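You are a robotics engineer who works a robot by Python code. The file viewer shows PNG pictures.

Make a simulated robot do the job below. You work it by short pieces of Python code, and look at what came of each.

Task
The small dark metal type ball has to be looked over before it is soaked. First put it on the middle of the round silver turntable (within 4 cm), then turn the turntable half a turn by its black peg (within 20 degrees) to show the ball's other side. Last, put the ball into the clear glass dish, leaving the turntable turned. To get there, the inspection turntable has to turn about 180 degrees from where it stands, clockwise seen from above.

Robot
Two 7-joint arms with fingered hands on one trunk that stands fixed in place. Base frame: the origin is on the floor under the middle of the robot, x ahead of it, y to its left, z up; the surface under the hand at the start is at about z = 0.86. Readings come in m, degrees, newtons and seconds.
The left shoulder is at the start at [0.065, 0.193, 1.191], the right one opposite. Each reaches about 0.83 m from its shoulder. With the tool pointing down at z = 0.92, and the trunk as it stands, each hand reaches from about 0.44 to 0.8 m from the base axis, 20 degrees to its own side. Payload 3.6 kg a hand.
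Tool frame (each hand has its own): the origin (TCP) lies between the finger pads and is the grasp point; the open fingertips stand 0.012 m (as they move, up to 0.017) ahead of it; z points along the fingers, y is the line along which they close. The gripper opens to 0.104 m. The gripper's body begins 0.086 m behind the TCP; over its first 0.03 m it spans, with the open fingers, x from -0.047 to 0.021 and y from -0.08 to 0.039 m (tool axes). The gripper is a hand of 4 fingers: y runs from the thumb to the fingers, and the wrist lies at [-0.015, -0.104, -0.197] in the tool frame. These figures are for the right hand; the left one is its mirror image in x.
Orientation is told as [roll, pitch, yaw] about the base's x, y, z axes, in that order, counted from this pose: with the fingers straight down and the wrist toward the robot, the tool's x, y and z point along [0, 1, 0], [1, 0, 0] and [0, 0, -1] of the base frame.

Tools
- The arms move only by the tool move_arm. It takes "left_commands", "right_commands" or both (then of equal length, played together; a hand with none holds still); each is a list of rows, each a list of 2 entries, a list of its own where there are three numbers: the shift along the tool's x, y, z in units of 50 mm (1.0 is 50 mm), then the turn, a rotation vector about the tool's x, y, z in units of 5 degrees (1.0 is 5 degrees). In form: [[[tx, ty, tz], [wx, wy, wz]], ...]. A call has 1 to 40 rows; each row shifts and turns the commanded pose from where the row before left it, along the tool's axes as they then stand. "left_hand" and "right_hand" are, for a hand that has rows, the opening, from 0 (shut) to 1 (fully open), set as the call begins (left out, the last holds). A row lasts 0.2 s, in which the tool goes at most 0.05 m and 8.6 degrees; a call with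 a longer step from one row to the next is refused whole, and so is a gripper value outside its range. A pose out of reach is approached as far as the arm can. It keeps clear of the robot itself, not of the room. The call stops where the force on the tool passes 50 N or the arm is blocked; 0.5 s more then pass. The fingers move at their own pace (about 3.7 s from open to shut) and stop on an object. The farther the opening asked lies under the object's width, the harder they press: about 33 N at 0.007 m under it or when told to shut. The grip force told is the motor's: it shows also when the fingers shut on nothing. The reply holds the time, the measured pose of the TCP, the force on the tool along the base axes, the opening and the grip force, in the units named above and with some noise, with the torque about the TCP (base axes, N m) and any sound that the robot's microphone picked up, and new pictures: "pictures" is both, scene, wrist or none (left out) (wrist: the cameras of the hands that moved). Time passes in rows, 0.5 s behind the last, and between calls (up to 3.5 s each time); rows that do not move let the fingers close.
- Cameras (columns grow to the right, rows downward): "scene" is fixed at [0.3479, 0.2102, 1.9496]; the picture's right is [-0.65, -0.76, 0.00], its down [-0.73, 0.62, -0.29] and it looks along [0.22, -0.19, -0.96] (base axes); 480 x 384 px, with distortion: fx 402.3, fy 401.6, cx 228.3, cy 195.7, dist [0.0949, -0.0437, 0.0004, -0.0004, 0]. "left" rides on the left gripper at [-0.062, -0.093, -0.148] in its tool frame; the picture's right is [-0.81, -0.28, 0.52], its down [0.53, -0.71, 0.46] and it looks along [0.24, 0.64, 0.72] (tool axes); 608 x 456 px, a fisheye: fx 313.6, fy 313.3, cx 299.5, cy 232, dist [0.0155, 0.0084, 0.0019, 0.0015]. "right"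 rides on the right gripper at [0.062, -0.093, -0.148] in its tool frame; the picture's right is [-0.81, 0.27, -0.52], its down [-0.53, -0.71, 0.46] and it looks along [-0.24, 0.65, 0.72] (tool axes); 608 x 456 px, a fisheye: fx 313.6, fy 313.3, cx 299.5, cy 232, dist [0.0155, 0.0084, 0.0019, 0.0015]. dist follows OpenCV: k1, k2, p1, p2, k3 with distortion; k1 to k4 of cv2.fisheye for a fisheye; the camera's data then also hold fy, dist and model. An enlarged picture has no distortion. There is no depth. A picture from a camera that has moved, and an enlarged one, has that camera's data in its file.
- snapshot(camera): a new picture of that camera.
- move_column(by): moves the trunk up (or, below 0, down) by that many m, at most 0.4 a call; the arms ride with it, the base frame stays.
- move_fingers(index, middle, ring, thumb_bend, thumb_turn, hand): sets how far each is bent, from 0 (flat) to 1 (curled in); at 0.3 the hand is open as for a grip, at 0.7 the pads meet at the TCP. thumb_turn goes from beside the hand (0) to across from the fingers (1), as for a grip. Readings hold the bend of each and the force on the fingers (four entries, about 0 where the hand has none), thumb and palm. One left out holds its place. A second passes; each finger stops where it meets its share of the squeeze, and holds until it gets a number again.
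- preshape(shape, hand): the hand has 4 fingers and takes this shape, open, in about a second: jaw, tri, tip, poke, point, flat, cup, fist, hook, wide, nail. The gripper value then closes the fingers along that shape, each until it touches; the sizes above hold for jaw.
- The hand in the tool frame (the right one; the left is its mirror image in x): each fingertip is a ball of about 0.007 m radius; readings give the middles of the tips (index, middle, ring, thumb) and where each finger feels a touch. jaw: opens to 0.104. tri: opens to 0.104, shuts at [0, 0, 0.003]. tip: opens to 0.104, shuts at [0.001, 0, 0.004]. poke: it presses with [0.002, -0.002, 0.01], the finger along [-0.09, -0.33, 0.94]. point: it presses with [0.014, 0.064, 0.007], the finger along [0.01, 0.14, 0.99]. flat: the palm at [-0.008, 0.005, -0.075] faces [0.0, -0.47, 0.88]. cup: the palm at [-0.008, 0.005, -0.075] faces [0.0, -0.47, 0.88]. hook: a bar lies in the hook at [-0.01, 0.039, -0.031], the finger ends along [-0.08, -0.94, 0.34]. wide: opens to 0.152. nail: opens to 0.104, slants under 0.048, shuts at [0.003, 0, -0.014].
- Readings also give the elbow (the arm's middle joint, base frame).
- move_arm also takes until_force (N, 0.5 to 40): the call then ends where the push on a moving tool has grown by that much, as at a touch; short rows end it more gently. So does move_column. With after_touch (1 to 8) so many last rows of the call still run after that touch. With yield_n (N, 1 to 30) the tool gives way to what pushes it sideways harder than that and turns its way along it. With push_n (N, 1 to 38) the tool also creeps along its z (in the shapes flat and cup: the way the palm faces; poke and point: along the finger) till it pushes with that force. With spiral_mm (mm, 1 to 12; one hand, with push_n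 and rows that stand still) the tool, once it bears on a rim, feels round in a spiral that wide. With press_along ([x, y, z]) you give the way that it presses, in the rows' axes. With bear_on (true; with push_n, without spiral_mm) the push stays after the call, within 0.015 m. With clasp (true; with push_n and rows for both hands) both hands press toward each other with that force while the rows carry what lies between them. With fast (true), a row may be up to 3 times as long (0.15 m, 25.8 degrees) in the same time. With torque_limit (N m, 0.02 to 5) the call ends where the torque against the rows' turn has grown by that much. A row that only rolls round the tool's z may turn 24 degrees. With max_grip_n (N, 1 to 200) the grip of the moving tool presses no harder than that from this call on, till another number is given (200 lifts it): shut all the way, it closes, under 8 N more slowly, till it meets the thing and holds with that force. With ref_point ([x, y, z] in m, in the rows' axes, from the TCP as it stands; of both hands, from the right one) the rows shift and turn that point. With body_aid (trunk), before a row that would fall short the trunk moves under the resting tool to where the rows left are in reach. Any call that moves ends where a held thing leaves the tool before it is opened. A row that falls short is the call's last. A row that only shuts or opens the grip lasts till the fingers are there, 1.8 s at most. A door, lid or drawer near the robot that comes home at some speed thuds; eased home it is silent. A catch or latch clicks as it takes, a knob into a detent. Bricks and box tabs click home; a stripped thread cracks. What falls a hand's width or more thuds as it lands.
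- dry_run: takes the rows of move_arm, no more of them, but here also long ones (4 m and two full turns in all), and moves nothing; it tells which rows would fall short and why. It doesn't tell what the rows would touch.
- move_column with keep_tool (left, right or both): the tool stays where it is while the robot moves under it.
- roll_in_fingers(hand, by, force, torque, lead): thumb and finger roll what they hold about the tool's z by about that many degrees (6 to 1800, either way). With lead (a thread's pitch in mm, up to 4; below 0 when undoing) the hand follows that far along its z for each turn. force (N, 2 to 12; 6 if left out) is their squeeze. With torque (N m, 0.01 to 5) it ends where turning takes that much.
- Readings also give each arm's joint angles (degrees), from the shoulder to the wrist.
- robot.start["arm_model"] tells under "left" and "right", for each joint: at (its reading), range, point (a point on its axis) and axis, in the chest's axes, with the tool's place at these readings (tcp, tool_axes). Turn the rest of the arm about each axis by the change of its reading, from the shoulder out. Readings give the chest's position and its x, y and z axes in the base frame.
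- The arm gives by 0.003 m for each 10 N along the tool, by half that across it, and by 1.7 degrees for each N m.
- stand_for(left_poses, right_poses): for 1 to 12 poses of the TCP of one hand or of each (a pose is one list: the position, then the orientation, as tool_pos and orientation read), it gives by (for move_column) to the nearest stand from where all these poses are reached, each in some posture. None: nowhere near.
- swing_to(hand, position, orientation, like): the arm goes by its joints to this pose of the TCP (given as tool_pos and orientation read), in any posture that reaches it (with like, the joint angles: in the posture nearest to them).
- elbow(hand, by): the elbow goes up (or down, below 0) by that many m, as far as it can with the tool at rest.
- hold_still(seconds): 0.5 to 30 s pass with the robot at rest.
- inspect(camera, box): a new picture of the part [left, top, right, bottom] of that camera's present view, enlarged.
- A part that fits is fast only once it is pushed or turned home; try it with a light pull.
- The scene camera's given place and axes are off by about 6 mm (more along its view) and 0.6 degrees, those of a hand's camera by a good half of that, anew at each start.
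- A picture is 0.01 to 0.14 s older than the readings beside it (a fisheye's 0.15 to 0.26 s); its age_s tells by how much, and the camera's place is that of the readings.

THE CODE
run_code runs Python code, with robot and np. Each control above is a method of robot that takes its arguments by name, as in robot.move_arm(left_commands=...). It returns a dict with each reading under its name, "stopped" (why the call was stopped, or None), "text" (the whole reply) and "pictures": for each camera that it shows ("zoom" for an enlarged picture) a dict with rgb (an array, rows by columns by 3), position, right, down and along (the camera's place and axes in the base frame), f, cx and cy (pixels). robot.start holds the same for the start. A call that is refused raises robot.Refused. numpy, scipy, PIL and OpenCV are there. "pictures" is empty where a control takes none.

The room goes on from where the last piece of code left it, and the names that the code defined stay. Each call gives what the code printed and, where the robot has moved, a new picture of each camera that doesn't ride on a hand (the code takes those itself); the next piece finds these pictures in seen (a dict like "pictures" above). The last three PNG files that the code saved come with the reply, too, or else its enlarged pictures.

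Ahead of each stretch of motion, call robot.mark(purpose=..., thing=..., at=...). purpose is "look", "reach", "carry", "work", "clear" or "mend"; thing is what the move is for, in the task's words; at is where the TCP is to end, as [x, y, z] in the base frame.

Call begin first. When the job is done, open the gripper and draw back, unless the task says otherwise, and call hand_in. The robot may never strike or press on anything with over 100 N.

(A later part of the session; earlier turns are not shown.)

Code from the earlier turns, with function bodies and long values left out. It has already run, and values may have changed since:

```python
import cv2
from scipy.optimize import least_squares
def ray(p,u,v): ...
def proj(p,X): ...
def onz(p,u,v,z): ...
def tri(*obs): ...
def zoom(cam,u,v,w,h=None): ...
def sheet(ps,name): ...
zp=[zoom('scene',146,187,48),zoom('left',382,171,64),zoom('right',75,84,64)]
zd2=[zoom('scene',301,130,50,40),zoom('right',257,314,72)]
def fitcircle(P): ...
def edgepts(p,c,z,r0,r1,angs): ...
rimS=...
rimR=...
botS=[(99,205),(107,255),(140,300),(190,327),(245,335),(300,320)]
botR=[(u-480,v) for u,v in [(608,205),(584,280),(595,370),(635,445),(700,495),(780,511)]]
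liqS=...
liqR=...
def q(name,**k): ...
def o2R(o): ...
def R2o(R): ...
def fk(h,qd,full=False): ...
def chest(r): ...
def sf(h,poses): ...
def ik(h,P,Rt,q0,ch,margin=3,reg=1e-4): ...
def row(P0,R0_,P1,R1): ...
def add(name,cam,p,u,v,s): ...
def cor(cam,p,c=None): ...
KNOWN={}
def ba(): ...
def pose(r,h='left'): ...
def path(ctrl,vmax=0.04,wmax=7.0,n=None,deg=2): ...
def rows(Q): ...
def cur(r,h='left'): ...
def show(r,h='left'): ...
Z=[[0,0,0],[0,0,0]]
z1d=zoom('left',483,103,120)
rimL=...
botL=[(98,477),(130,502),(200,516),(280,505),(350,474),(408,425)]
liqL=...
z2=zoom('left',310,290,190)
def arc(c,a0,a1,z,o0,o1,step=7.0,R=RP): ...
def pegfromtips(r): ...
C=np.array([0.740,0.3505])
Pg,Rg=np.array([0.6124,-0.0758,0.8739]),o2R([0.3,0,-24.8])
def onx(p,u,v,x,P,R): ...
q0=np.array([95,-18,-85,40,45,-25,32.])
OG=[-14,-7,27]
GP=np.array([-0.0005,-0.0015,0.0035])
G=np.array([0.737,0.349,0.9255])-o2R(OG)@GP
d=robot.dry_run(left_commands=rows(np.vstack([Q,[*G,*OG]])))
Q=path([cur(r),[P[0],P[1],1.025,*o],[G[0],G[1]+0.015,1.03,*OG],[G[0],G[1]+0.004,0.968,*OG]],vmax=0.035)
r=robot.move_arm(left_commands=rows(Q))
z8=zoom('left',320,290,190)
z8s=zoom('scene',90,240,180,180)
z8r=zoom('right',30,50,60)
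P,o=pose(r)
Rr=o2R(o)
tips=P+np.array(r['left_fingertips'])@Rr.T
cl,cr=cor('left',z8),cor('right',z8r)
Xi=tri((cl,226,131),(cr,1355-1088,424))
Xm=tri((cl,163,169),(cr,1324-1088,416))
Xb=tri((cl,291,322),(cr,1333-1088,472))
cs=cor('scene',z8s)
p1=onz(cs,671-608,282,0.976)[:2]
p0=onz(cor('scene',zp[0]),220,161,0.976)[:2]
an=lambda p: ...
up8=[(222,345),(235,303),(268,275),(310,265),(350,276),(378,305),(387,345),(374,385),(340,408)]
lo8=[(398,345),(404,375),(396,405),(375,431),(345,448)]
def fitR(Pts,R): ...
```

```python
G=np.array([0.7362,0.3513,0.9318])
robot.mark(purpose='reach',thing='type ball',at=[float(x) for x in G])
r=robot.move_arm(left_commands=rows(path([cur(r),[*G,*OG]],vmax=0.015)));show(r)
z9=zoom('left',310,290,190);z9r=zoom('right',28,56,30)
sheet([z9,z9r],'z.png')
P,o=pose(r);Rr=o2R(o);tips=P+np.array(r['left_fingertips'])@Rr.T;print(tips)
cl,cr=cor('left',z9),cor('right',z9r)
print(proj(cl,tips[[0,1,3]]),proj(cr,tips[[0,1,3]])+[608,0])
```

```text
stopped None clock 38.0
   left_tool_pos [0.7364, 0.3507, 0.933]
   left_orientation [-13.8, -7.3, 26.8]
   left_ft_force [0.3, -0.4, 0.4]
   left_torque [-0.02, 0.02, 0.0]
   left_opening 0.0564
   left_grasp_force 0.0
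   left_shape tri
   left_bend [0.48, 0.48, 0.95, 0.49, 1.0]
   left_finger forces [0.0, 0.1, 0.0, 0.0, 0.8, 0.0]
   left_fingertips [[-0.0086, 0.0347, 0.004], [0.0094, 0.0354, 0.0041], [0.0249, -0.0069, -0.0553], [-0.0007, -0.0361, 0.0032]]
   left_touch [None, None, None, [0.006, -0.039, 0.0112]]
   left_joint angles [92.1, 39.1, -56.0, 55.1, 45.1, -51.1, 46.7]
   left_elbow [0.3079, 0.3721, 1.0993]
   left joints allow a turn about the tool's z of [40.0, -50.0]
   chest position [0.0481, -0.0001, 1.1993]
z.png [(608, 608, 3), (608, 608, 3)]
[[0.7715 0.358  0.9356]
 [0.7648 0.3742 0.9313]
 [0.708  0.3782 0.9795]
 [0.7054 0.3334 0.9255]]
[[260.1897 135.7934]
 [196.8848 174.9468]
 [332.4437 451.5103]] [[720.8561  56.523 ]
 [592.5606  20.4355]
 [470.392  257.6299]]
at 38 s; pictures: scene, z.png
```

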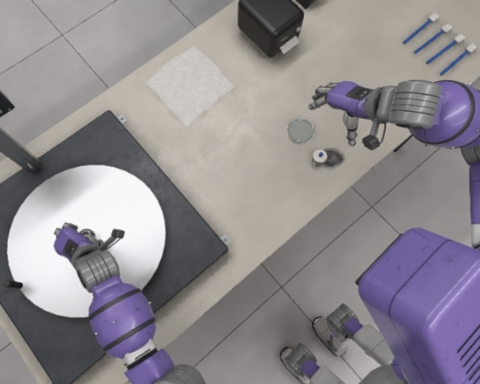

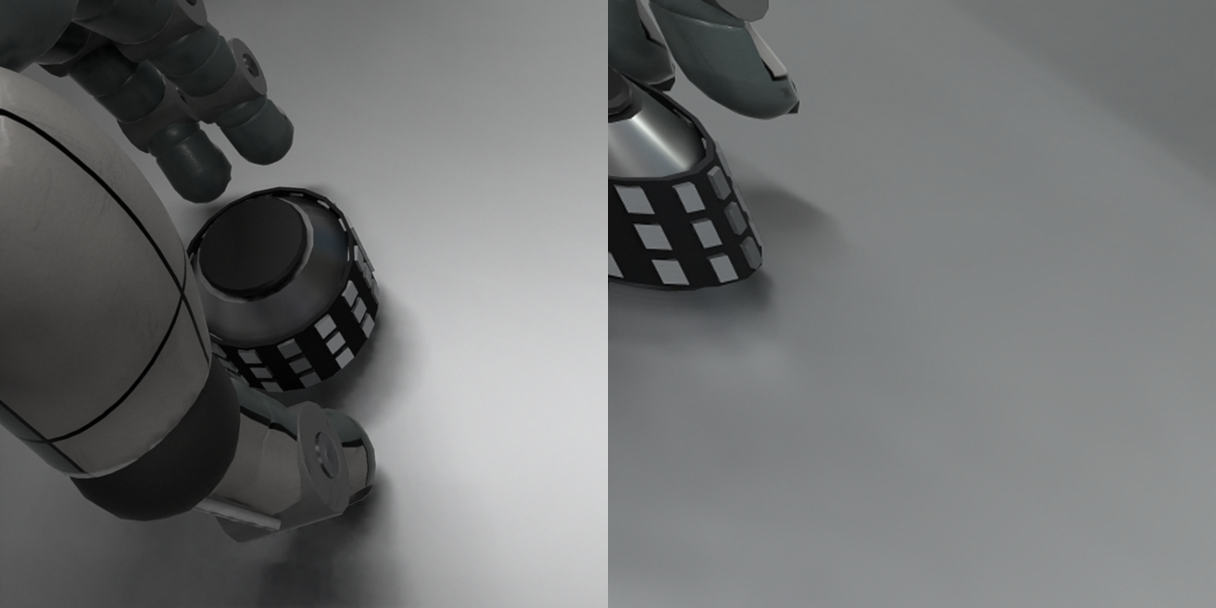

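```python
print('surface',(P+Rr@np.array(r['left_touch'][3])))
bx=onz(cl,255,245,0.9478);print(bx,P+Rr@GP)
T=np.r_[(bx-Rr@GP)[:2],0.9365];print(T)
assert np.linalg.norm(T-P)<0.007
robot.mark(purpose='reach',thing='type ball',at=[float(x) for x in T])
r=robot.move_arm(left_commands=rows(np.array([cur(r),[*T,*o]]))+[Z]*6,left_hand=0.0,max_grip_n=10);show(r)
z10=zoom('left',310,290,190);z10r=zoom('right',20,46,40)
sheet([z10,z10r],'z.png')
P,o=pose(r);Rr=o2R(o);print(P+np.array(r['left_fingertips'])@Rr.T);GR2=r
```

```text
surface [0.7018 0.3368 0.9158]
[0.7344 0.3463 0.9478] [0.736  0.349  0.9296]
[0.7348 0.3479 0.9365]
stopped None clock 39.9
   left_tool_pos [0.7354, 0.3481, 0.9359]
   left_orientation [-13.8, -7.2, 26.8]
   left_ft_force [-1.0, 0.0, 0.2]
   left_mean force [0.34, 0.1, 0.33]
   left_torque [-0.01, 0.0, 0.0]
   left_opening 0.0276
   left_grasp_force 9.8
   left_shape tri
   left_bend [0.6, 0.6, 0.98, 0.57, 1.0]
   left_finger forces [5.0, 4.0, 0.0, 0.0, 9.1, 0.0]
   left_fingertips [[-0.0089, 0.0188, 0.0035], [0.0088, 0.0203, 0.0033], [0.0251, -0.0074, -0.059], [-0.0006, -0.0242, 0.0028]]
   left_touch [[-0.0072, 0.0155, 0.0027], [0.0066, 0.0147, 0.0026], None, [0.0002, -0.0191, 0.004]]
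   left_joint angles [92.0, 39.5, -56.0, 56.5, 44.8, -51.8, 47.5]
   left_elbow [0.3059, 0.3736, 1.1008]
   left joints allow a turn about the tool's z of [40.0, -50.0]
   chest position [0.0482, -0.0001, 1.1993]
z.png [(608, 608, 3), (608, 608, 3)]
[[0.7565 0.3481 0.937 ]
 [0.7505 0.3644 0.9332]
 [0.7058 0.3762 0.9859]
 [0.7148 0.3363 0.9303]]
at 40 s; pictures: scene, z.png
```

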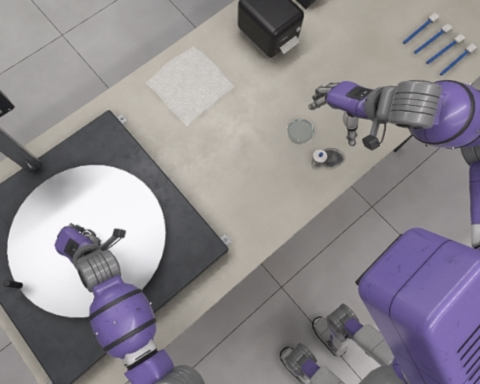

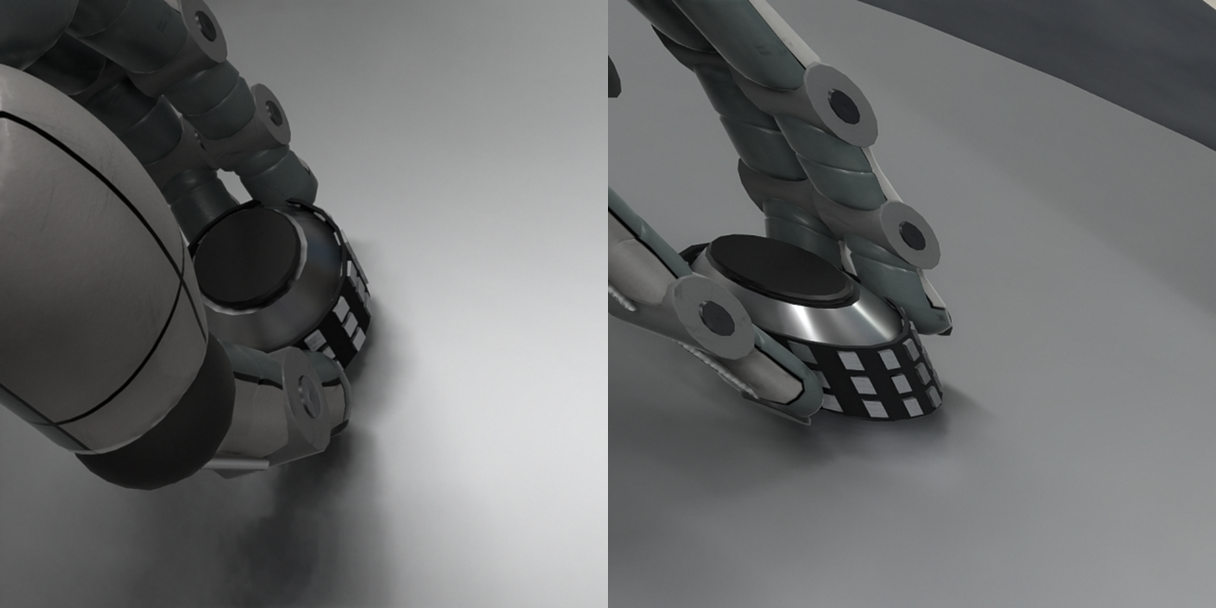

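```python
KNOWN['ball']=(np.array([0.6112,-0.0755,0.892]),np.array([.0015,.0015,.001]))
KNOWN['ball2']=(np.array([0.7427,0.3522,0.948]),np.array([.001,.001,.001]))
KNOWN['pegbot']=(np.array([0.740,0.1562,0.916]),np.array([.002,.001,.0007]))
PT=ba()
cd=cor('left',z1d)
for nm,a_,b_,c_,zs in (('rim',rimL,rimS,rimR,(0.885,.888,.891)),('bot',botL,botS,botR,(.856,.86)),('liq',liqL,liqS,liqR,(.868,.871))):
    for z in zs: print(nm,z,fitcircle([onz(cd,*q,z) for q in a_])[0],fitcircle([onz(cor('scene',zd2[0]),*q,z) for q in b_])[0],fitcircle([onz(cor('right',zd2[1]),*q,z) for q in c_])[0])
ch=chest(r)
for OD in ([-20,-12,-28],[-22,-12,-28],[-22,-14,-30],[-25,-12,-25]):
    print(OD,[ (z,round(ik('left',[0.617,-0.302,z],o2R(OD),q0,ch,margin=1)[1],1)) for z in (0.885,0.94,0.99,1.04)],ik('left',[0.617,-0.302,0.99],o2R(OD),q0,ch,margin=1)[0].round(0))
    Q=path([cur(r),[P[0],P[1],1.02,*o],[0.66,0.0,1.04,-18,-10,-5],[0.612,-0.297,1.03,*OD]])
    print(robot.dry_run(left_commands=rows(np.vstack([Q,[0.617,-0.302,0.985,*OD],[0.617,-0.302,0.935,*OD],[0.617,-0.302,0.885,*OD]])))['text'].split('\n')[0],len(Q)-1)
```

```text
scene [ 0.0019 -0.0013 -0.0059 -0.0027  0.002   0.0033]
left [-0.0009 -0.0007  0.0008 -0.0102  0.0048  0.0066]
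right [-0.0001  0.0006 -0.0051 -0.0049 -0.0008  0.0042]
ball [ 0.609  -0.0765  0.8897] [0.0006 0.0005 0.0008]
ball2 [0.7412 0.3515 0.9473] [0.0008 0.0008 0.001 ]
bottle [ 0.5166 -0.2877  0.8836] [0.0007 0.0013 0.0017]
corner [1.0158 0.0926 0.8941] [0.0033 0.0014 0.0029]
idx [ 0.6417 -0.1007  0.9252] [0.0007 0.0005 0.0007]
idx2 [0.772  0.1653 0.9722] [0.0007 0.0007 0.0006]
mid [ 0.6495 -0.0844  0.9257] [0.0007 0.0005 0.0007]
pegbot [0.7386 0.1569 0.9158] [0.0007 0.0006 0.0006]
pegtop [0.7387 0.1567 0.9781] [0.0005 0.0005 0.0006]
screw [0.508  0.0775 0.8676] [0.001  0.0009 0.0022]
t1 [ 0.8478 -0.0573  0.8588] [0.0026 0.0013 0.0029]
t2 [ 0.8601 -0.2558  0.8526] [0.0028 0.0016 0.0024]
chi2 73.73630908084627 52
rim 0.885 [ 0.6131 -0.3035  0.0429] [ 0.613  -0.3025  0.0426] [ 0.616  -0.3013  0.0428]
rim 0.888 [ 0.6114 -0.3002  0.0422] [ 0.6122 -0.301   0.0425] [ 0.6146 -0.3004  0.0425]
rim 0.891 [ 0.6097 -0.2969  0.0416] [ 0.6115 -0.2996  0.0424] [ 0.6132 -0.2995  0.0422]
bot 0.856 [ 0.6094 -0.2957  0.0392] [ 0.6128 -0.3012  0.0407] [ 0.6129 -0.3006  0.0414]
bot 0.86 [ 0.6075 -0.292   0.0385] [ 0.6118 -0.2994  0.0406] [ 0.6111 -0.2994  0.0411]
liq 0.868 [ 0.6117 -0.3007  0.038 ] [ 0.6127 -0.3022  0.0386] [ 0.6136 -0.3008  0.0391]
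liq 0.871 [ 0.6101 -0.2977  0.0374] [ 0.6119 -0.3008  0.0385] [ 0.6123 -0.2999  0.0388]
[-20, -12, -28] [(0.885, np.float64(7.2)), (0.94, np.float64(0.5)), (0.99, np.float64(0.0)), (1.04, np.float64(0.0))] [103. -21. -70.  36.  56. -42.  34.]
left hand would fall short: row 23 (row 23: joint 2 at its end (1 is at the shoulder); short by 0.04 m and 0.0 degrees; the last pose is in reach with the trunk moved by -0.05 m; with body_aid the robot looks for a place from which the rows are in reach) 20
[-22, -12, -28] [(0.885, np.float64(6.8)), (0.94, np.float64(0.0)), (0.99, np.float64(0.0)), (1.04, np.float64(0.0))] [103. -20. -71.  36.  59. -41.  33.]
left hand would fall short: row 23 (row 23: joint 2 at its end (1 is at the shoulder); short by 0.038 m and 0.0 degrees; the last pose is in reach with the trunk moved by -0.05 m; with body_aid the robot looks for a place from which the rows are in reach) 20
[-22, -14, -30] [(0.885, np.float64(5.3)), (0.94, np.float64(0.0)), (0.99, np.float64(0.0)), (1.04, np.float64(0.0))] [103. -19. -72.  38.  61. -38.  31.]
left hand would fall short: row 23 (row 23: joint 2 at its end (1 is at the shoulder); short by 0.029 m and 0.0 degrees; the last pose is in reach with the trunk moved by -0.05 m; with body_aid the robot looks for a place from which the rows are in reach) 20
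[-25, -12, -25] [(0.885, np.float64(4.8)), (0.94, np.float64(0.0)), (0.99, np.float64(0.0)), (1.04, np.float64(0.0))] [103. -19. -72.  39.  58. -39.  40.]
left hand would fall short: row 23 (row 23: joint 2 at its end (1 is at the shoulder); short by 0.025 m and 0.0 degrees; the last pose is in reach with the trunk moved by -0.05 m; with body_aid the robot looks for a place from which the rows are in reach) 20
at 40 s; pictures: scene
```

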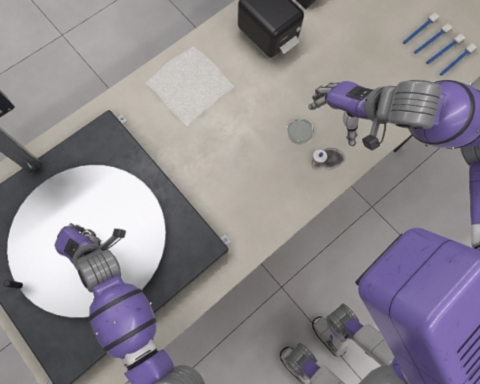

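```python
OD=[-22,-13,-28]
Q=path([cur(r),[P[0],P[1],1.02,*o],[0.66,0.0,1.04,-18,-10,-5],[0.613,-0.298,1.03,*OD]])
pr=cur(r,'right');QR=path([pr,[0.50,-0.455,1.165,0,0,0]],n=15)
RR=rows(QR)+[Z]*(len(Q)-len(QR))
d=robot.dry_run(left_commands=rows(Q),right_commands=RR);print(d['text'])
assert d['text'].startswith('every')
robot.mark(purpose='carry',thing='type ball, to the glass dish',at=[0.616,-0.301,0.886])
r=robot.move_arm(left_commands=rows(Q),right_commands=RR);show(r);print(r['right_tool_pos'])
if r['stopped'] is None and r['left_opening']>0.024 and r['left_tool_pos'][2]>1.022:
    r=robot.move_column(by=-0.10);show(r);print(r['right_tool_pos'],r['right_orientation'],r['chest axes'])
L3=robot.snapshot(camera='left')['pictures']['left'];R3=robot.snapshot(camera='right')['pictures']['right']
sheet([L3,R3],'w.png')
D=np.array([0.612,-0.300,0.888])
uv=proj(L3,D)[0];z11=zoom('left',uv[0],uv[1],200)
uv=proj(R3,D)[0];print(uv);z11r=zoom('right',max(uv[0],55),uv[1],110)
sheet([z11,z11r],'z.png')
```

```text
every row is in reach
left fingertips at the last pose, as now bent (base frame): [[0.626, -0.316, 1.035], [0.636, -0.302, 1.03], [0.62, -0.25, 1.074], [0.594, -0.289, 1.023]]
right fingertips at the last pose, as now bent (base frame): [[0.558, -0.448, 1.162], [0.559, -0.465, 1.161], [0.559, -0.482, 1.165], [0.441, -0.455, 1.163]]
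stopped None clock 44.3
   left_tool_pos [0.613, -0.2998, 1.0305]
   left_orientation [-22.2, -13.3, -27.9]
   left_ft_force [-0.1, -0.1, -0.9]
   left_torque [-0.01, 0.0, 0.01]
   left_opening 0.0268
   left_grasp_force 9.6
   left_shape tri
   left_bend [0.6, 0.6, 1.0, 0.58, 1.0]
   left_finger forces [5.5, 4.0, 0.0, 0.0, 9.3, 0.0]
   left_fingertips [[-0.0089, 0.0188, 0.0035], [0.0088, 0.0203, 0.0033], [0.0254, -0.0041, -0.0661], [0.0001, -0.0251, 0.0027]]
   left_touch [[-0.0069, 0.015, 0.0041], [0.0076, 0.0147, 0.0025], None, [0.0, -0.0194, 0.0039]]
   left_joint angles [111.4, -16.3, -82.4, 43.1, 68.6, -39.3, 41.3]
   left_elbow [0.3556, 0.0783, 1.1695]
   left joints allow a turn about the tool's z of [10.0, -20.0]
   right joints allow a turn about the tool's z of [130.0, 0.0]
   chest position [0.0483, -0.0004, 1.1993]
[0.5003, -0.4541, 1.1652]
stopped None clock 46.1
   left_tool_pos [0.6137, -0.2983, 0.9328]
   left_orientation [-22.3, -13.3, -27.9]
   left_ft_force [0.2, 0.6, -0.4]
   left_torque [0.02, 0.02, -0.01]
   left_opening 0.0289
   left_grasp_force 6.4
   left_shape tri
   left_bend [0.61, 0.6, 1.0, 0.57, 1.0]
   left_finger forces [5.5, 3.8, 0.0, 0.0, 9.2, 0.0]
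   left_fingertips [[-0.0106, 0.019, 0.0045], [0.0099, 0.0199, 0.0042], [0.0254, -0.0041, -0.0661], [-0.0012, -0.0249, 0.0033]]
   left_touch [[-0.0082, 0.0151, 0.0032], [0.0082, 0.0161, 0.004], None, [-0.0007, -0.0194, 0.0027]]
   left_joint angles [99.6, -21.8, -45.2, 51.6, 32.5, -56.7, 30.7]
   left_elbow [0.3522, 0.055, 0.9998]
   chest position [0.0657, -0.0016, 1.1039]
[0.4996, -0.454, 1.0657] [-0.1, -0.2, -0.1] [[0.8383, -0.0001, -0.5452], [0.0, 1.0, -0.0001], [0.5452, 0.0001, 0.8383]]
w.png [(456, 608, 3), (456, 608, 3)]
[144.0252 193.5259]
z.png [(608, 608, 3), (608, 608, 3)]
at 46 s; pictures: scene, w.png, z.png
```

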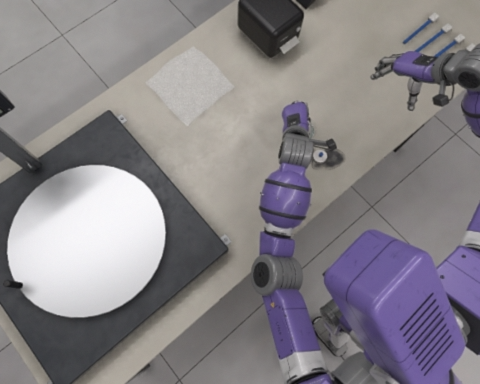

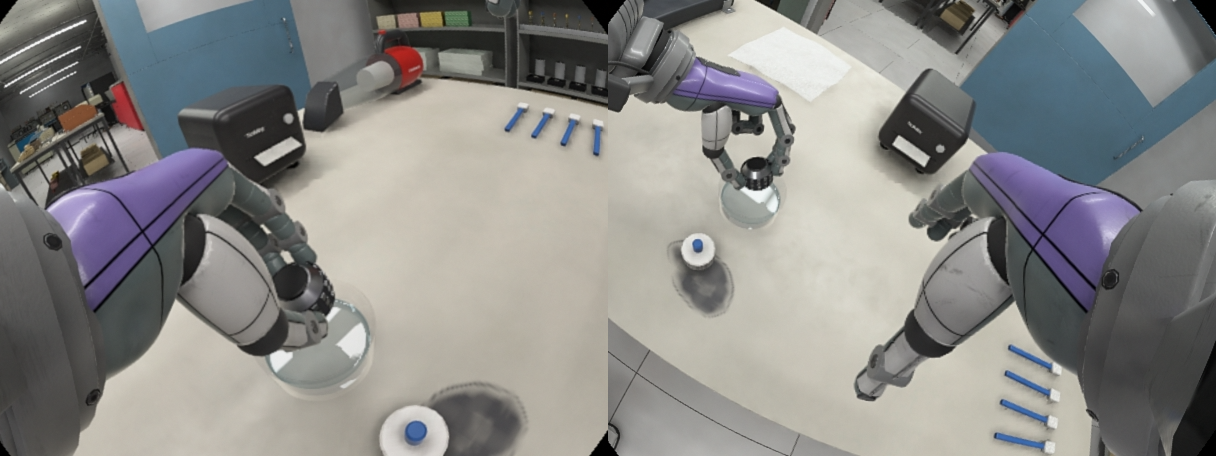

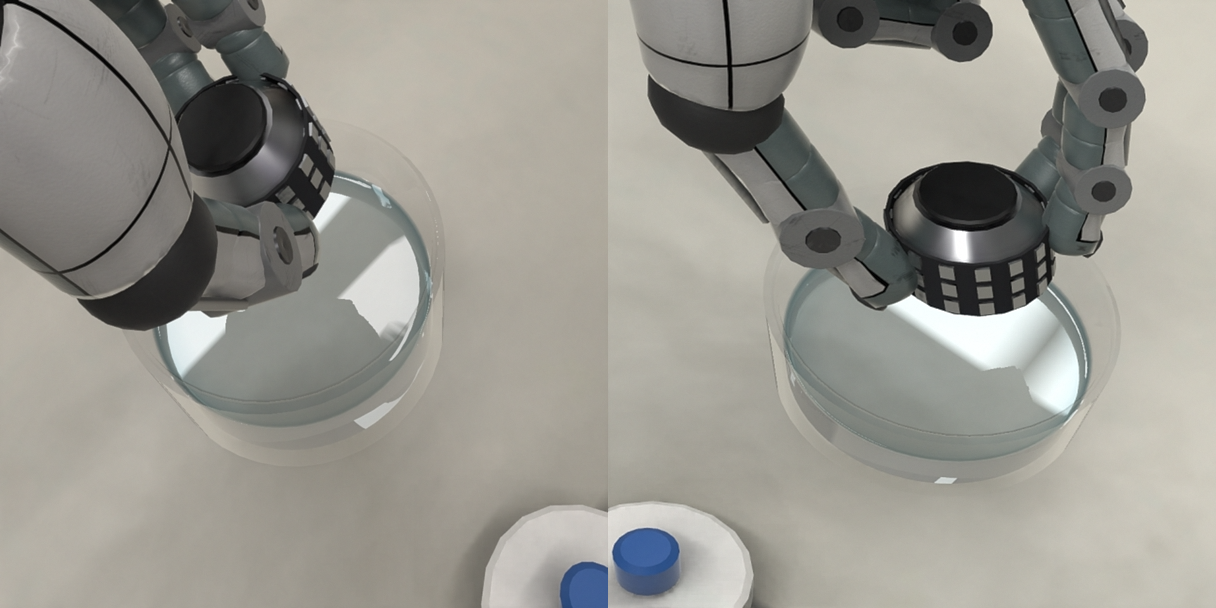

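```python
P,o=pose(r);Rr=o2R(o);tips=P+np.array(r['left_fingertips'])@Rr.T
cl,cr=cor('left',z11),cor('right',z11r)
rl=[(325,120),(375,135),(415,170),(440,215),(445,260),(430,315),(395,360),(345,395),(290,411),(235,410),(185,390),(140,350)]
rr_=[(u-608,v) for u,v in [(764,290),(775,340),(800,375),(850,412),(910,433),(965,438),(1020,430),(1070,405),(1110,360),(1121,320),(1108,278)]]
for z in (0.884,0.887,0.89,0.893): print(z,fitcircle([onz(cl,*q,z) for q in rl]),fitcircle([onz(cr,*q,z) for q in rr_]))
print('tips',tips,proj(cr,tips[[0,1,3]])+[608,0])
for n,a_,b_ in (('IP',(281,243),(822-608,240)),('DIP',(251,2),(1104-608,191)),('balltop',(221,125),(965-608,193))):
    X,e=tri((cl,*a_),(cr,*b_));print(n,X,Rr.T@(X-P),e)
def onxr(u,v,x):
    o_,d_=ray(cr,u-608,v);o_=Rr.T@(o_-P);d_=Rr.T@d_;return o_+d_*(x-o_[0])/d_[0]
for q in ((884,308),(860,298),(830,268),(781,245),(775,228),(703,152)): print(q,onxr(*q,-0.006))
ims=[]
for p,c in ((z11,cl),(z11r,cr)):
    g=p['rgb'].astype(np.float32); g=np.clip((g-cv2.GaussianBlur(g,(0,0),12))*3+g,0,255).astype(np.uint8)
    a=np.radians(np.arange(0,360,10))
    for u,v in proj(c,np.c_[0.612+0.0423*np.cos(a),-0.300+0.0423*np.sin(a),a*0+0.888]): cv2.circle(g,(int(u),int(v)),2,(255,0,0),-1)
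    for u,v in proj(c,tips): cv2.circle(g,(int(u),int(v)),3,(0,255,0),-1)
    ims.append({'rgb':g})
sheet(ims,'z.png')
```

```text
0.884 (array([ 0.6209, -0.3011,  0.0449]), np.float64(0.00026849078996902257)) (array([ 0.6195, -0.2925,  0.0445]), np.float64(0.0006857571801194061))
0.887 (array([ 0.619 , -0.3001,  0.0442]), np.float64(0.00026409542936548533)) (array([ 0.6176, -0.2934,  0.0441]), np.float64(0.000679528967456164))
0.89 (array([ 0.6171, -0.2991,  0.0435]), np.float64(0.0002597002511561663)) (array([ 0.6156, -0.2943,  0.0437]), np.float64(0.0006733015478212973))
0.893 (array([ 0.6152, -0.2982,  0.0427]), np.float64(0.0002553052237052741)) (array([ 0.6137, -0.2952,  0.0433]), np.float64(0.0006670751055613342))
tips [[ 0.6247 -0.3171  0.937 ]
 [ 0.6359 -0.3015  0.9299]
 [ 0.6224 -0.248   0.982 ]
 [ 0.5917 -0.2893  0.9245]] [[1079.1031  224.4444]
 [1042.86    181.8697]
 [ 888.3588  267.7367]]
IP [ 0.5795 -0.2817  0.9435] [-0.0085 -0.0345 -0.0172] [0.0023, 0.0023]
DIP [ 0.6265 -0.3197  0.9538] [-0.0179  0.0256 -0.0094] [0.0015, 0.0015]
balltop [ 0.6118 -0.2943  0.9431] [-0.0017 -0.0011 -0.011 ] [0.002, 0.002]
(884, 308) [-0.006  -0.0303  0.0099]
(860, 298) [-0.006  -0.0341  0.0046]
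(830, 268) [-0.006  -0.0371 -0.0061]
(781, 245) [-0.006  -0.0439 -0.0162]
(775, 228) [-0.006  -0.0434 -0.0207]
(703, 152) [-0.006  -0.0487 -0.0428]
z.png [(608, 608, 3), (608, 608, 3)]
at 46 s; pictures: z.png
```

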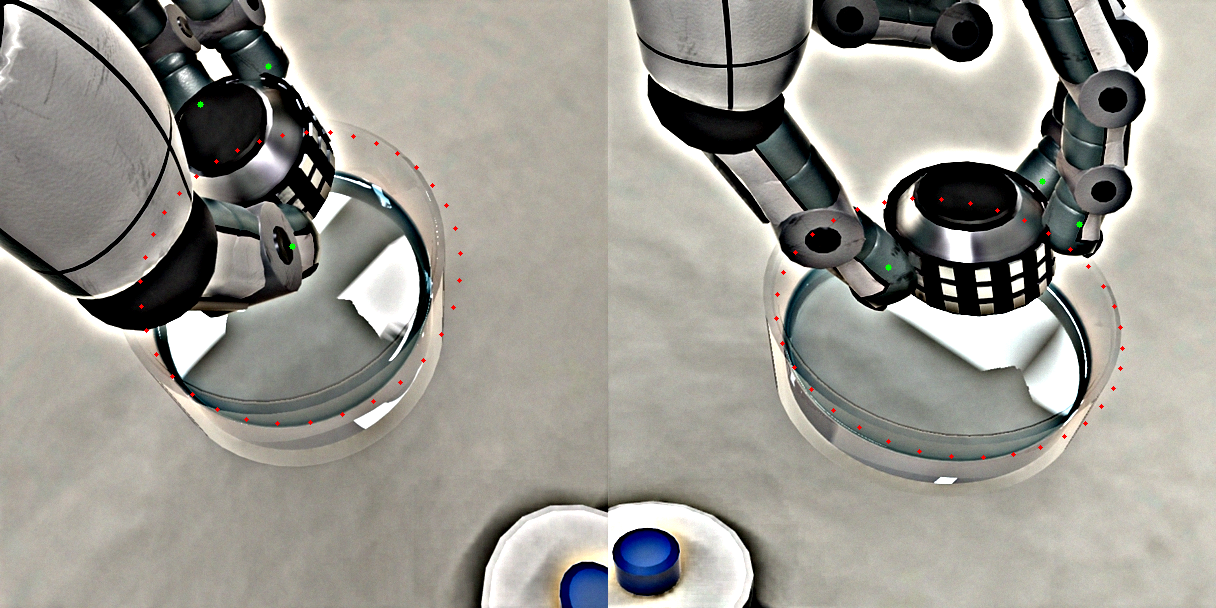

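```python
from scipy.optimize import minimize
DC=np.array([0.614,-0.2972]);ZR=0.8935;RI=0.0395
def handpts(op):
    pts=[]
    th=np.array([(-0.031,0.010),(-0.034,0.0046),(-0.037,-0.006),(-0.0405,-0.011),(-0.0435,-0.017),(-0.0487,-0.043)])
    fi=np.array([(0.0245,0.011),(0.027,0.004),(0.029,-0.004),(0.0315,-0.0094),(0.034,-0.02),(0.04,-0.032)])
    for prof,xs,s in ((th,(-0.007,0,0.007),-1),(fi,(-0.016,-0.01,0.01,0.016),1)):
        for i in range(len(prof)-1):
            for t in np.linspace(0,1,5):
                y,z=prof[i]*(1-t)+prof[i+1]*t
                pts+=[(x,y+s*op,z) for x in xs]
    return np.array(pts)
def clear(T,R,op):
    X=T+handpts(op)@R.T;rad=np.linalg.norm(X[:,:2]-DC,axis=1);dz=X[:,2]-ZR
    ri=RI+np.minimum(dz,0)*0.05
    return np.where(dz<0,ri-rad,np.hypot(np.maximum(np.maximum(ri-rad,rad-0.043),0),dz)).min()
for z in (0.885,0.887,0.889,0.891,0.893):
    m=minimize(lambda q:-clear(np.r_[q,z],Rr,0.002),[0.617,-0.298],method='Nelder-Mead',options=dict(xatol=1e-4,fatol=1e-5,initial_simplex=[[0.617,-0.298],[0.62,-0.298],[0.617,-0.295]]))
    print(z,m.x,[round(clear(np.r_[m.x,z],Rr,op)*1000,1) for op in (0,0.002,0.0035)])
print(robot.dry_run(left_commands=rows(np.linspace(cur(r),[0.620,-0.299,0.882,*o],6)))['text'])
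print(ik('left',[0.620,-0.299,0.884],Rr,np.array(r['left_joint angles']),chest(r),margin=1))
```

```text
0.885 [ 0.6202 -0.3047] [np.float64(-1.7), np.float64(-3.1), np.float64(-4.5)]
0.887 [ 0.6193 -0.3035] [np.float64(0.0), np.float64(-1.6), np.float64(-3.0)]
0.889 [ 0.6199 -0.303 ] [np.float64(0.2), np.float64(-1.4), np.float64(-2.8)]
0.891 [ 0.6201 -0.3029] [np.float64(0.4), np.float64(-1.2), np.float64(-2.6)]
0.893 [ 0.6176 -0.305 ] [np.float64(1.1), np.float64(0.6), np.float64(-0.9)]
every row is in reach
left fingertips at the last pose, as now bent (base frame): [[0.632, -0.317, 0.885], [0.643, -0.302, 0.878], [0.629, -0.249, 0.93], [0.599, -0.29, 0.873]]
(array([ 95.6921, -21.8957, -45.9949,  47.4738,  31.928 , -50.4151,
        27.7179]), np.float64(1.1078626829137024e-05), np.float64(0.0))
at 46 s; pictures: scene
```

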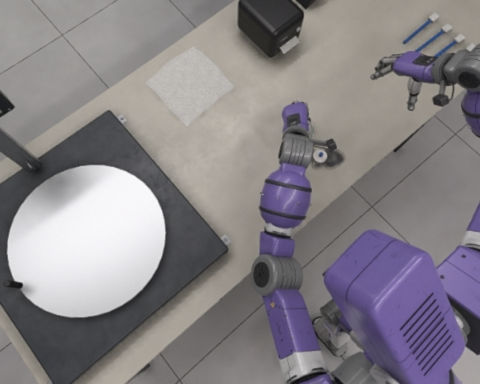

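```python
qn=np.array(r['left_joint angles']);ch=chest(r)
def best(z,R):
    m=minimize(lambda q:-clear(np.r_[q,z],R,0.002),[0.617,-0.3],method='Nelder-Mead',options=dict(xatol=1e-4,fatol=1e-5,initial_simplex=[[0.617,-0.3],[0.62,-0.3],[0.617,-0.297]]));return m.x,-m.fun
for roll in (-8,-14,-20,-26):
    for pitch in (0,-4,-8):
        e,yaw,el=min((round(k[1],1),yaw,-k[0][3]) for yaw in range(-50,5,5) for k in [ik('left',[0.618,-0.301,0.888],o2R([roll,pitch,yaw]),qn,ch,margin=1)])
        print(roll,pitch,'short',e,'yaw',yaw,'elbow',round(-el),[(z,round(best(z,o2R([roll,pitch,yaw]))[1]*1000,1)) for z in (0.885,0.888,0.891,0.894,0.897)])
```

```text
-8 0 short 14.4 yaw -30 elbow 38 [(0.885, np.float64(0.4)), (0.888, np.float64(1.7)), (0.891, np.float64(2.8)), (0.894, np.float64(3.6)), (0.897, np.float64(4.3))]
-8 -4 short 9.0 yaw -35 elbow 37 [(0.885, np.float64(-0.2)), (0.888, np.float64(1.1)), (0.891, np.float64(2.3)), (0.894, np.float64(3.4)), (0.897, np.float64(4.1))]
-8 -8 short 3.4 yaw -35 elbow 37 [(0.885, np.float64(-0.8)), (0.888, np.float64(0.3)), (0.891, np.float64(1.4)), (0.894, np.float64(2.6)), (0.897, np.float64(3.8))]
-14 0 short 10.6 yaw -25 elbow 36 [(0.885, np.float64(0.3)), (0.888, np.float64(1.3)), (0.891, np.float64(2.5)), (0.894, np.float64(3.4)), (0.897, np.float64(4.2))]
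-14 -4 short 5.4 yaw -25 elbow 37 [(0.885, np.float64(-0.3)), (0.888, np.float64(0.6)), (0.891, np.float64(1.9)), (0.894, np.float64(3.2)), (0.897, np.float64(4.0))]
-14 -8 short 0.2 yaw -30 elbow 36 [(0.885, np.float64(-1.5)), (0.888, np.float64(0.2)), (0.891, np.float64(0.9)), (0.894, np.float64(2.2)), (0.897, np.float64(3.6))]
-20 0 short 5.6 yaw -15 elbow 37 [(0.885, np.float64(-0.3)), (0.888, np.float64(0.9)), (0.891, np.float64(2.0)), (0.894, np.float64(3.1)), (0.897, np.float64(4.0))]
-20 -4 short 0.8 yaw -20 elbow 36 [(0.885, np.float64(-1.0)), (0.888, np.float64(0.2)), (0.891, np.float64(1.4)), (0.894, np.float64(2.8)), (0.897, np.float64(3.8))]
-20 -8 short 0.0 yaw -35 elbow 31 [(0.885, np.float64(-1.8)), (0.888, np.float64(-0.6)), (0.891, np.float64(0.7)), (0.894, np.float64(1.8)), (0.897, np.float64(3.4))]
-26 0 short 0.0 yaw -10 elbow 37 [(0.885, np.float64(-0.9)), (0.888, np.float64(0.3)), (0.891, np.float64(1.6)), (0.894, np.float64(2.6)), (0.897, np.float64(3.6))]
-26 -4 short 0.0 yaw -25 elbow 34 [(0.885, np.float64(-1.6)), (0.888, np.float64(-0.4)), (0.891, np.float64(0.8)), (0.894, np.float64(2.3)), (0.897, np.float64(3.8))]
-26 -8 short 0.0 yaw -35 elbow 29 [(0.885, np.float64(-2.0)), (0.888, np.float64(-1.2)), (0.891, np.float64(0.1)), (0.894, np.float64(1.5)), (0.897, np.float64(3.4))]
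at 46 s; pictures: none, as the robot has not moved
```

```python
OF=[-20,-7,-24];xy,cm=best(0.889,o2R(OF));print(xy,cm,ik('left',[*xy,0.885],o2R(OF),qn,ch,margin=1))
Q=path([cur(r),[*xy,0.918,*OF],[*xy,0.898,*OF]],vmax=0.012,wmax=3)
d=robot.dry_run(left_commands=rows(np.vstack([Q,[*xy,0.884,*OF]])));print(d['text']);assert d['text'].startswith('every')
robot.mark(purpose='carry',thing='type ball, into the glass dish',at=[float(xy[0]),float(xy[1]),0.886])
r=robot.move_arm(left_commands=rows(Q));show(r)
def dishlook():
    R3=robot.snapshot(camera='right')['pictures']['right'];L3=robot.snapshot(camera='left')['pictures']['left']
    D=np.r_[DC,0.888]
    uv=proj(L3,D)[0];a=zoom('left',uv[0],uv[1],200)
    uv=proj(R3,D)[0];b=zoom('right',uv[0],uv[1],90)
    sheet([a,b],'z.png');return a,b
z12,z12r=dishlook();P,o=pose(r);print(clear(P,o2R(o),0))
```

```text
[ 0.6177 -0.3023] 8.761464705930866e-05 (array([109.4169, -21.7146, -69.276 ,  38.8056,  50.9178, -48.7686,
        42.1187]), np.float64(6.80124287600884e-05), np.float64(0.0))
every row is in reach
left fingertips at the last pose, as now bent (base frame): [[0.631, -0.32, 0.884], [0.64, -0.303, 0.878], [0.627, -0.256, 0.935], [0.596, -0.295, 0.877]]
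stopped None clock 47.8
   left_tool_pos [0.6184, -0.3023, 0.8951]
   left_orientation [-19.9, -7.1, -24.2]
   left_ft_force [0.1, 0.1, 0.5]
   left_torque [0.04, -0.05, -0.01]
   left_opening 0.0288
   left_grasp_force 8.7
   left_shape tri
   left_bend [0.61, 0.6, 1.0, 0.56, 1.0]
   left_finger forces [4.9, 5.7, 0.0, 0.0, 8.1, 0.1]
   left_fingertips [[-0.0098, 0.0171, 0.004], [0.0094, 0.0191, 0.004], [0.0254, -0.0041, -0.0661], [-0.0001, -0.0256, 0.0033]]
   left_touch [[-0.0076, 0.0143, 0.0026], [0.0085, 0.0183, 0.0039], None, [-0.0003, -0.0185, 0.0031]]
   left_joint angles [109.0, -22.9, -64.5, 38.4, 47.7, -50.9, 40.2]
   left_elbow [0.3545, 0.0445, 1.0388]
   left joints allow a turn about the tool's z of [20.0, 0.0]
   chest position [0.0657, -0.0017, 1.1042]
z.png [(608, 608, 3), (608, 608, 3)]
0.0016667265761589056
at 48 s; pictures: scene, z.png
```

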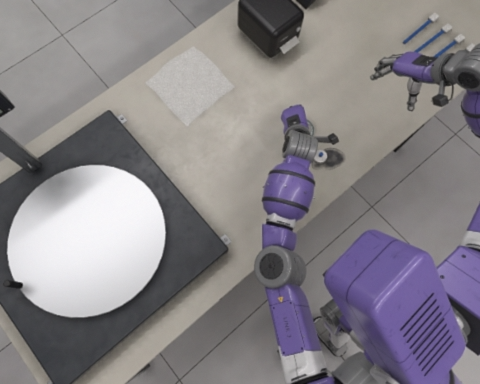

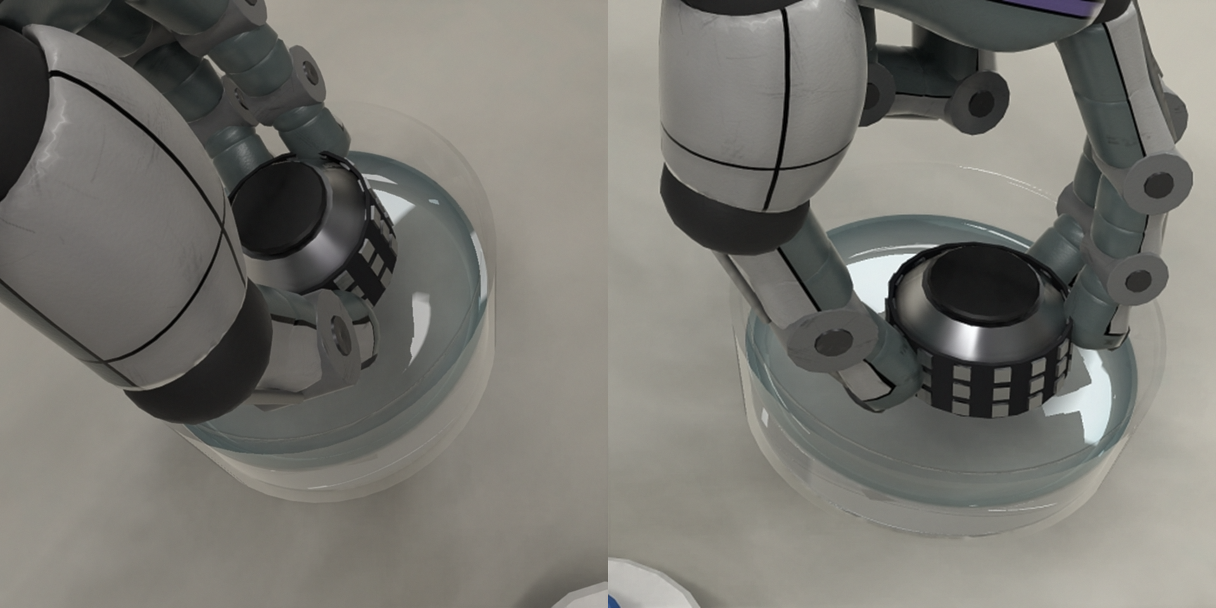

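```python
T=np.array([0.6163,-0.3016])
Q=np.vstack([cur(r),np.linspace([*T,0.893,*o],[*T,0.881,*o],7)])
r=robot.move_arm(left_commands=rows(Q),until_force=1.5);show(r)
z13,z13r=dishlook()
```

```text
stopped stopped in row 3 (left hand): the force on the tool changed by as much as was asked; the commanded pose now lies on the row's line, as far along as the tool got clock 49.0
   left_tool_pos [0.6153, -0.302, 0.8937]
   left_orientation [-19.8, -7.1, -24.4]
   left_ft_force [0.2, -0.4, -0.4]
   left_torque [0.0, 0.0, 0.01]
   left_opening 0.0271
   left_grasp_force 7.9
   left_shape tri
   left_bend [0.61, 0.6, 1.0, 0.57, 1.0]
   left_finger forces [5.0, 4.2, 0.1, 0.0, 7.5, 0.0]
   left_fingertips [[-0.0098, 0.0171, 0.004], [0.0094, 0.0191, 0.004], [0.0254, -0.0041, -0.0661], [-0.0001, -0.0256, 0.0033]]
   left_touch [[-0.007, 0.0149, 0.0025], [0.0069, 0.0145, 0.004], None, [-0.0002, -0.0189, 0.0046]]
   left_joint angles [108.4, -22.0, -64.8, 40.4, 46.9, -51.4, 41.3]
   left_elbow [0.3544, 0.0479, 1.0348]
   left joints allow a turn about the tool's z of [30.0, -10.0]
   chest position [0.0658, -0.0017, 1.1044]
   stopped in row 3 (left hand) the force on the tool changed by as much as was asked; the commanded pose now lies on the row's line, as far along as the tool got
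z.png [(608, 608, 3), (608, 608, 3)]
at 49 s; pictures: scene, z.png
```

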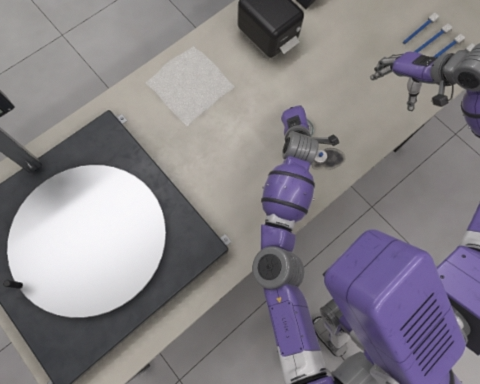

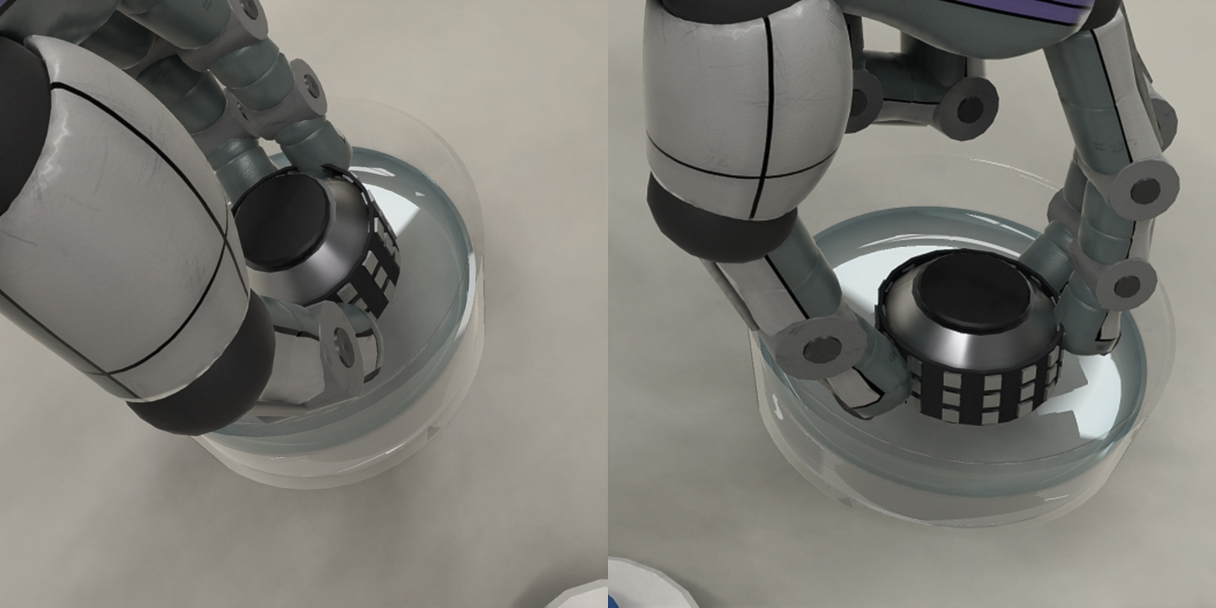

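```python
P,o=pose(r);Rr=o2R(o)
ims=[]
for p in (z11r,z12r,z13r):
    c=cor('right',p)
    g=p['rgb'].astype(np.float32); g=np.clip((g-cv2.GaussianBlur(g,(0,0),12))*3+g,0,255).astype(np.uint8)
    a=np.radians(np.arange(0,360,10))
    for u,v in proj(c,np.c_[0.6137+0.0433*np.cos(a),-0.2952+0.0433*np.sin(a),a*0+0.893]): cv2.circle(g,(int(u),int(v)),2,(255,0,0),-1)
    for u,v in proj(c,np.c_[0.6137+0.041*np.cos(a),-0.2952+0.041*np.sin(a),a*0+0.86]): cv2.circle(g,(int(u),int(v)),2,(0,0,255),-1)
    ims.append({'rgb':g});print(p['position'])
sheet(ims,'z.png')
ims=[]
for p in (z11,z12,z13):
    c=cor('left',p)
    g=p['rgb'].astype(np.float32); g=np.clip((g-cv2.GaussianBlur(g,(0,0),12))*3+g,0,255).astype(np.uint8)
    for u,v in proj(c,np.c_[0.6152+0.0427*np.cos(a),-0.2982+0.0427*np.sin(a),a*0+0.893]): cv2.circle(g,(int(u),int(v)),2,(255,0,0),-1)
    for u,v in proj(c,np.c_[0.6152+0.041*np.cos(a),-0.2982+0.041*np.sin(a),a*0+0.86]): cv2.circle(g,(int(u),int(v)),2,(0,0,255),-1)
    ims.append({'rgb':g})
sheet(ims,'z2.png')
print('ball top',tri((cor('left',z12),278,206),(cor('right',z12r),981-608,282)),tri((cor('left',z13),283,218),(cor('right',z13r),971-608,290)))
```

```text
[ 0.4074 -0.391   1.2125]
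[ 0.4068 -0.392   1.2128]
[ 0.4068 -0.392   1.2128]
z.png [(608, 608, 3), (608, 608, 3), (608, 608, 3)]
z2.png [(608, 608, 3), (608, 608, 3), (608, 608, 3)]
ball top (array([ 0.6162, -0.2987,  0.9066]), [0.002, 0.002]) (array([ 0.6142, -0.298 ,  0.9046]), [0.0019, 0.0019])
at 49 s; pictures: z.png, z2.png
```

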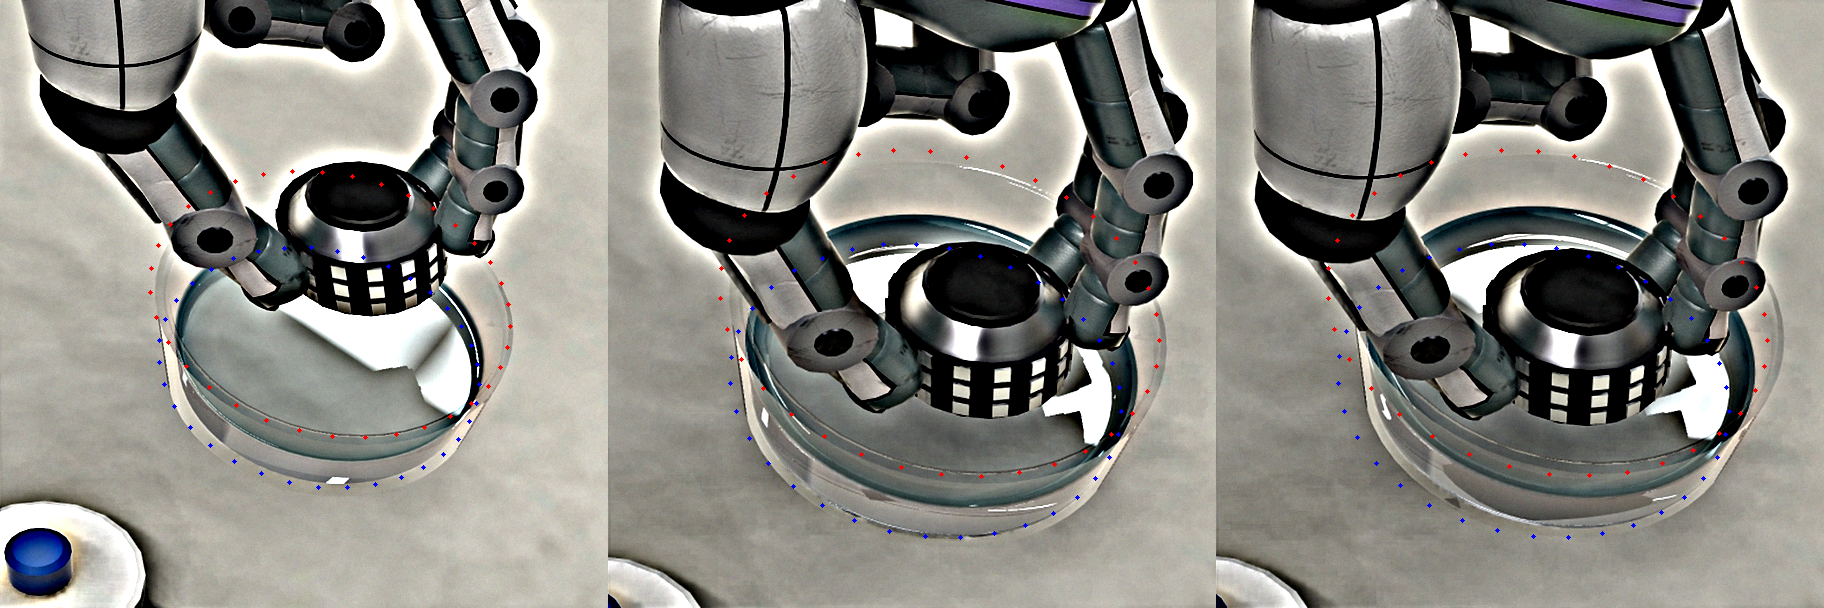

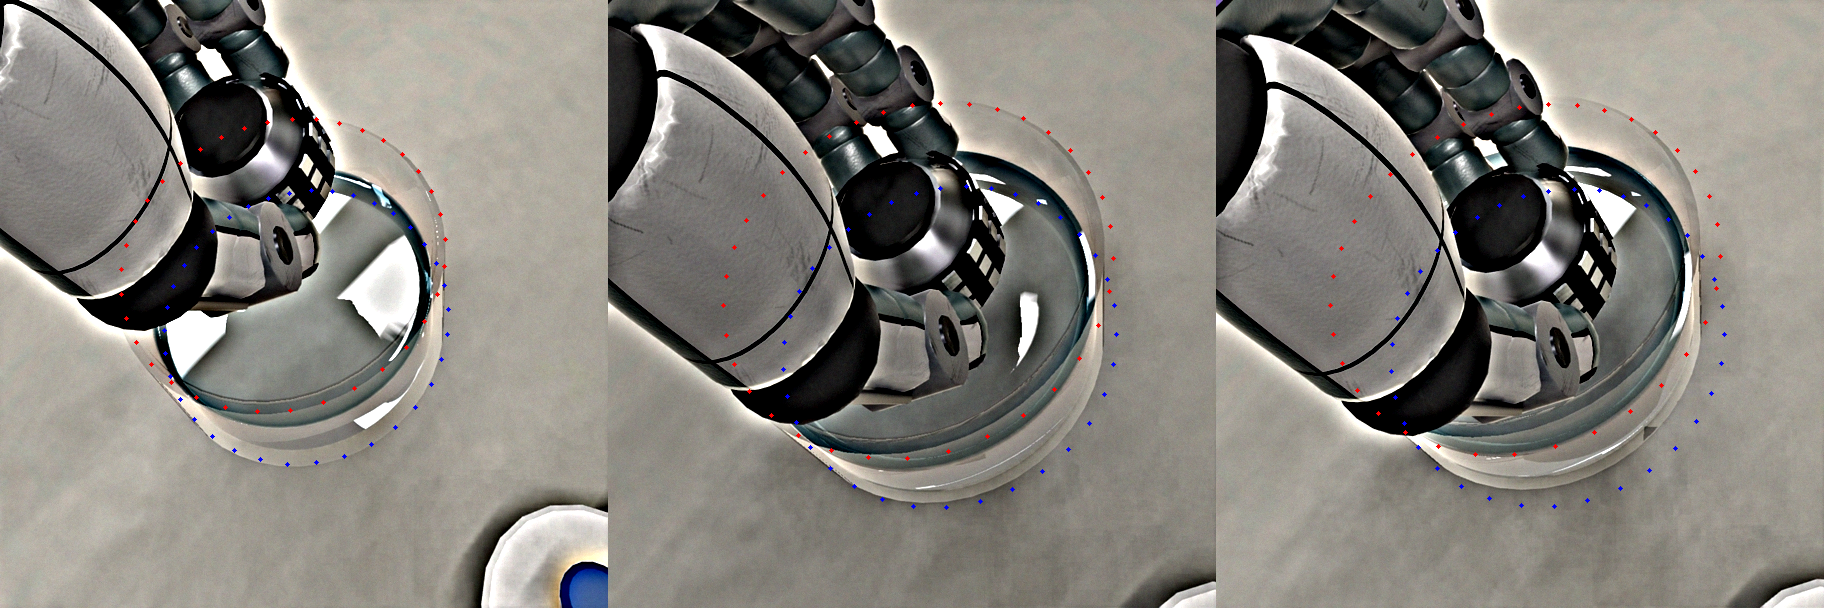

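```python
robot.mark(purpose='clear',thing='type ball, in the glass dish',at=[0.6153,-0.302,0.894])
r=robot.move_arm(left_commands=[Z],left_hand=0.31);show(r)
z14,z14r=dishlook()
```

```text
stopped None clock 49.8
   left_tool_pos [0.6154, -0.3018, 0.8938]
   left_orientation [-19.6, -6.7, -23.7]
   left_ft_force [0.5, -0.1, 0.2]
   left_mean force [-0.2, 0.03, -0.09]
   left_torque [-0.01, -0.05, 0.02]
   left_opening 0.0299
   left_grasp_force 0.1
   left_shape tri
   left_bend [0.59, 0.58, 1.0, 0.57, 1.0]
   left_finger forces [0.0, 0.4, 0.1, 0.0, 0.3, 0.0]
   left_fingertips [[-0.0097, 0.0214, 0.0049], [0.0088, 0.0228, 0.005], [0.0254, -0.0041, -0.0661], [-0.0006, -0.026, 0.003]]
   left_touch [None, [0.0106, 0.0391, 0.0001], None, [0.001, -0.038, -0.0049]]
   left_joint angles [108.7, -22.4, -64.7, 39.8, 46.8, -51.8, 41.6]
   left_elbow [0.3584, 0.0532, 1.035]
   left joints allow a turn about the tool's z of [30.0, -10.0]
   chest position [0.0657, -0.0017, 1.1044]
z.png [(608, 608, 3), (608, 608, 3)]
at 50 s; pictures: scene, z.png
```

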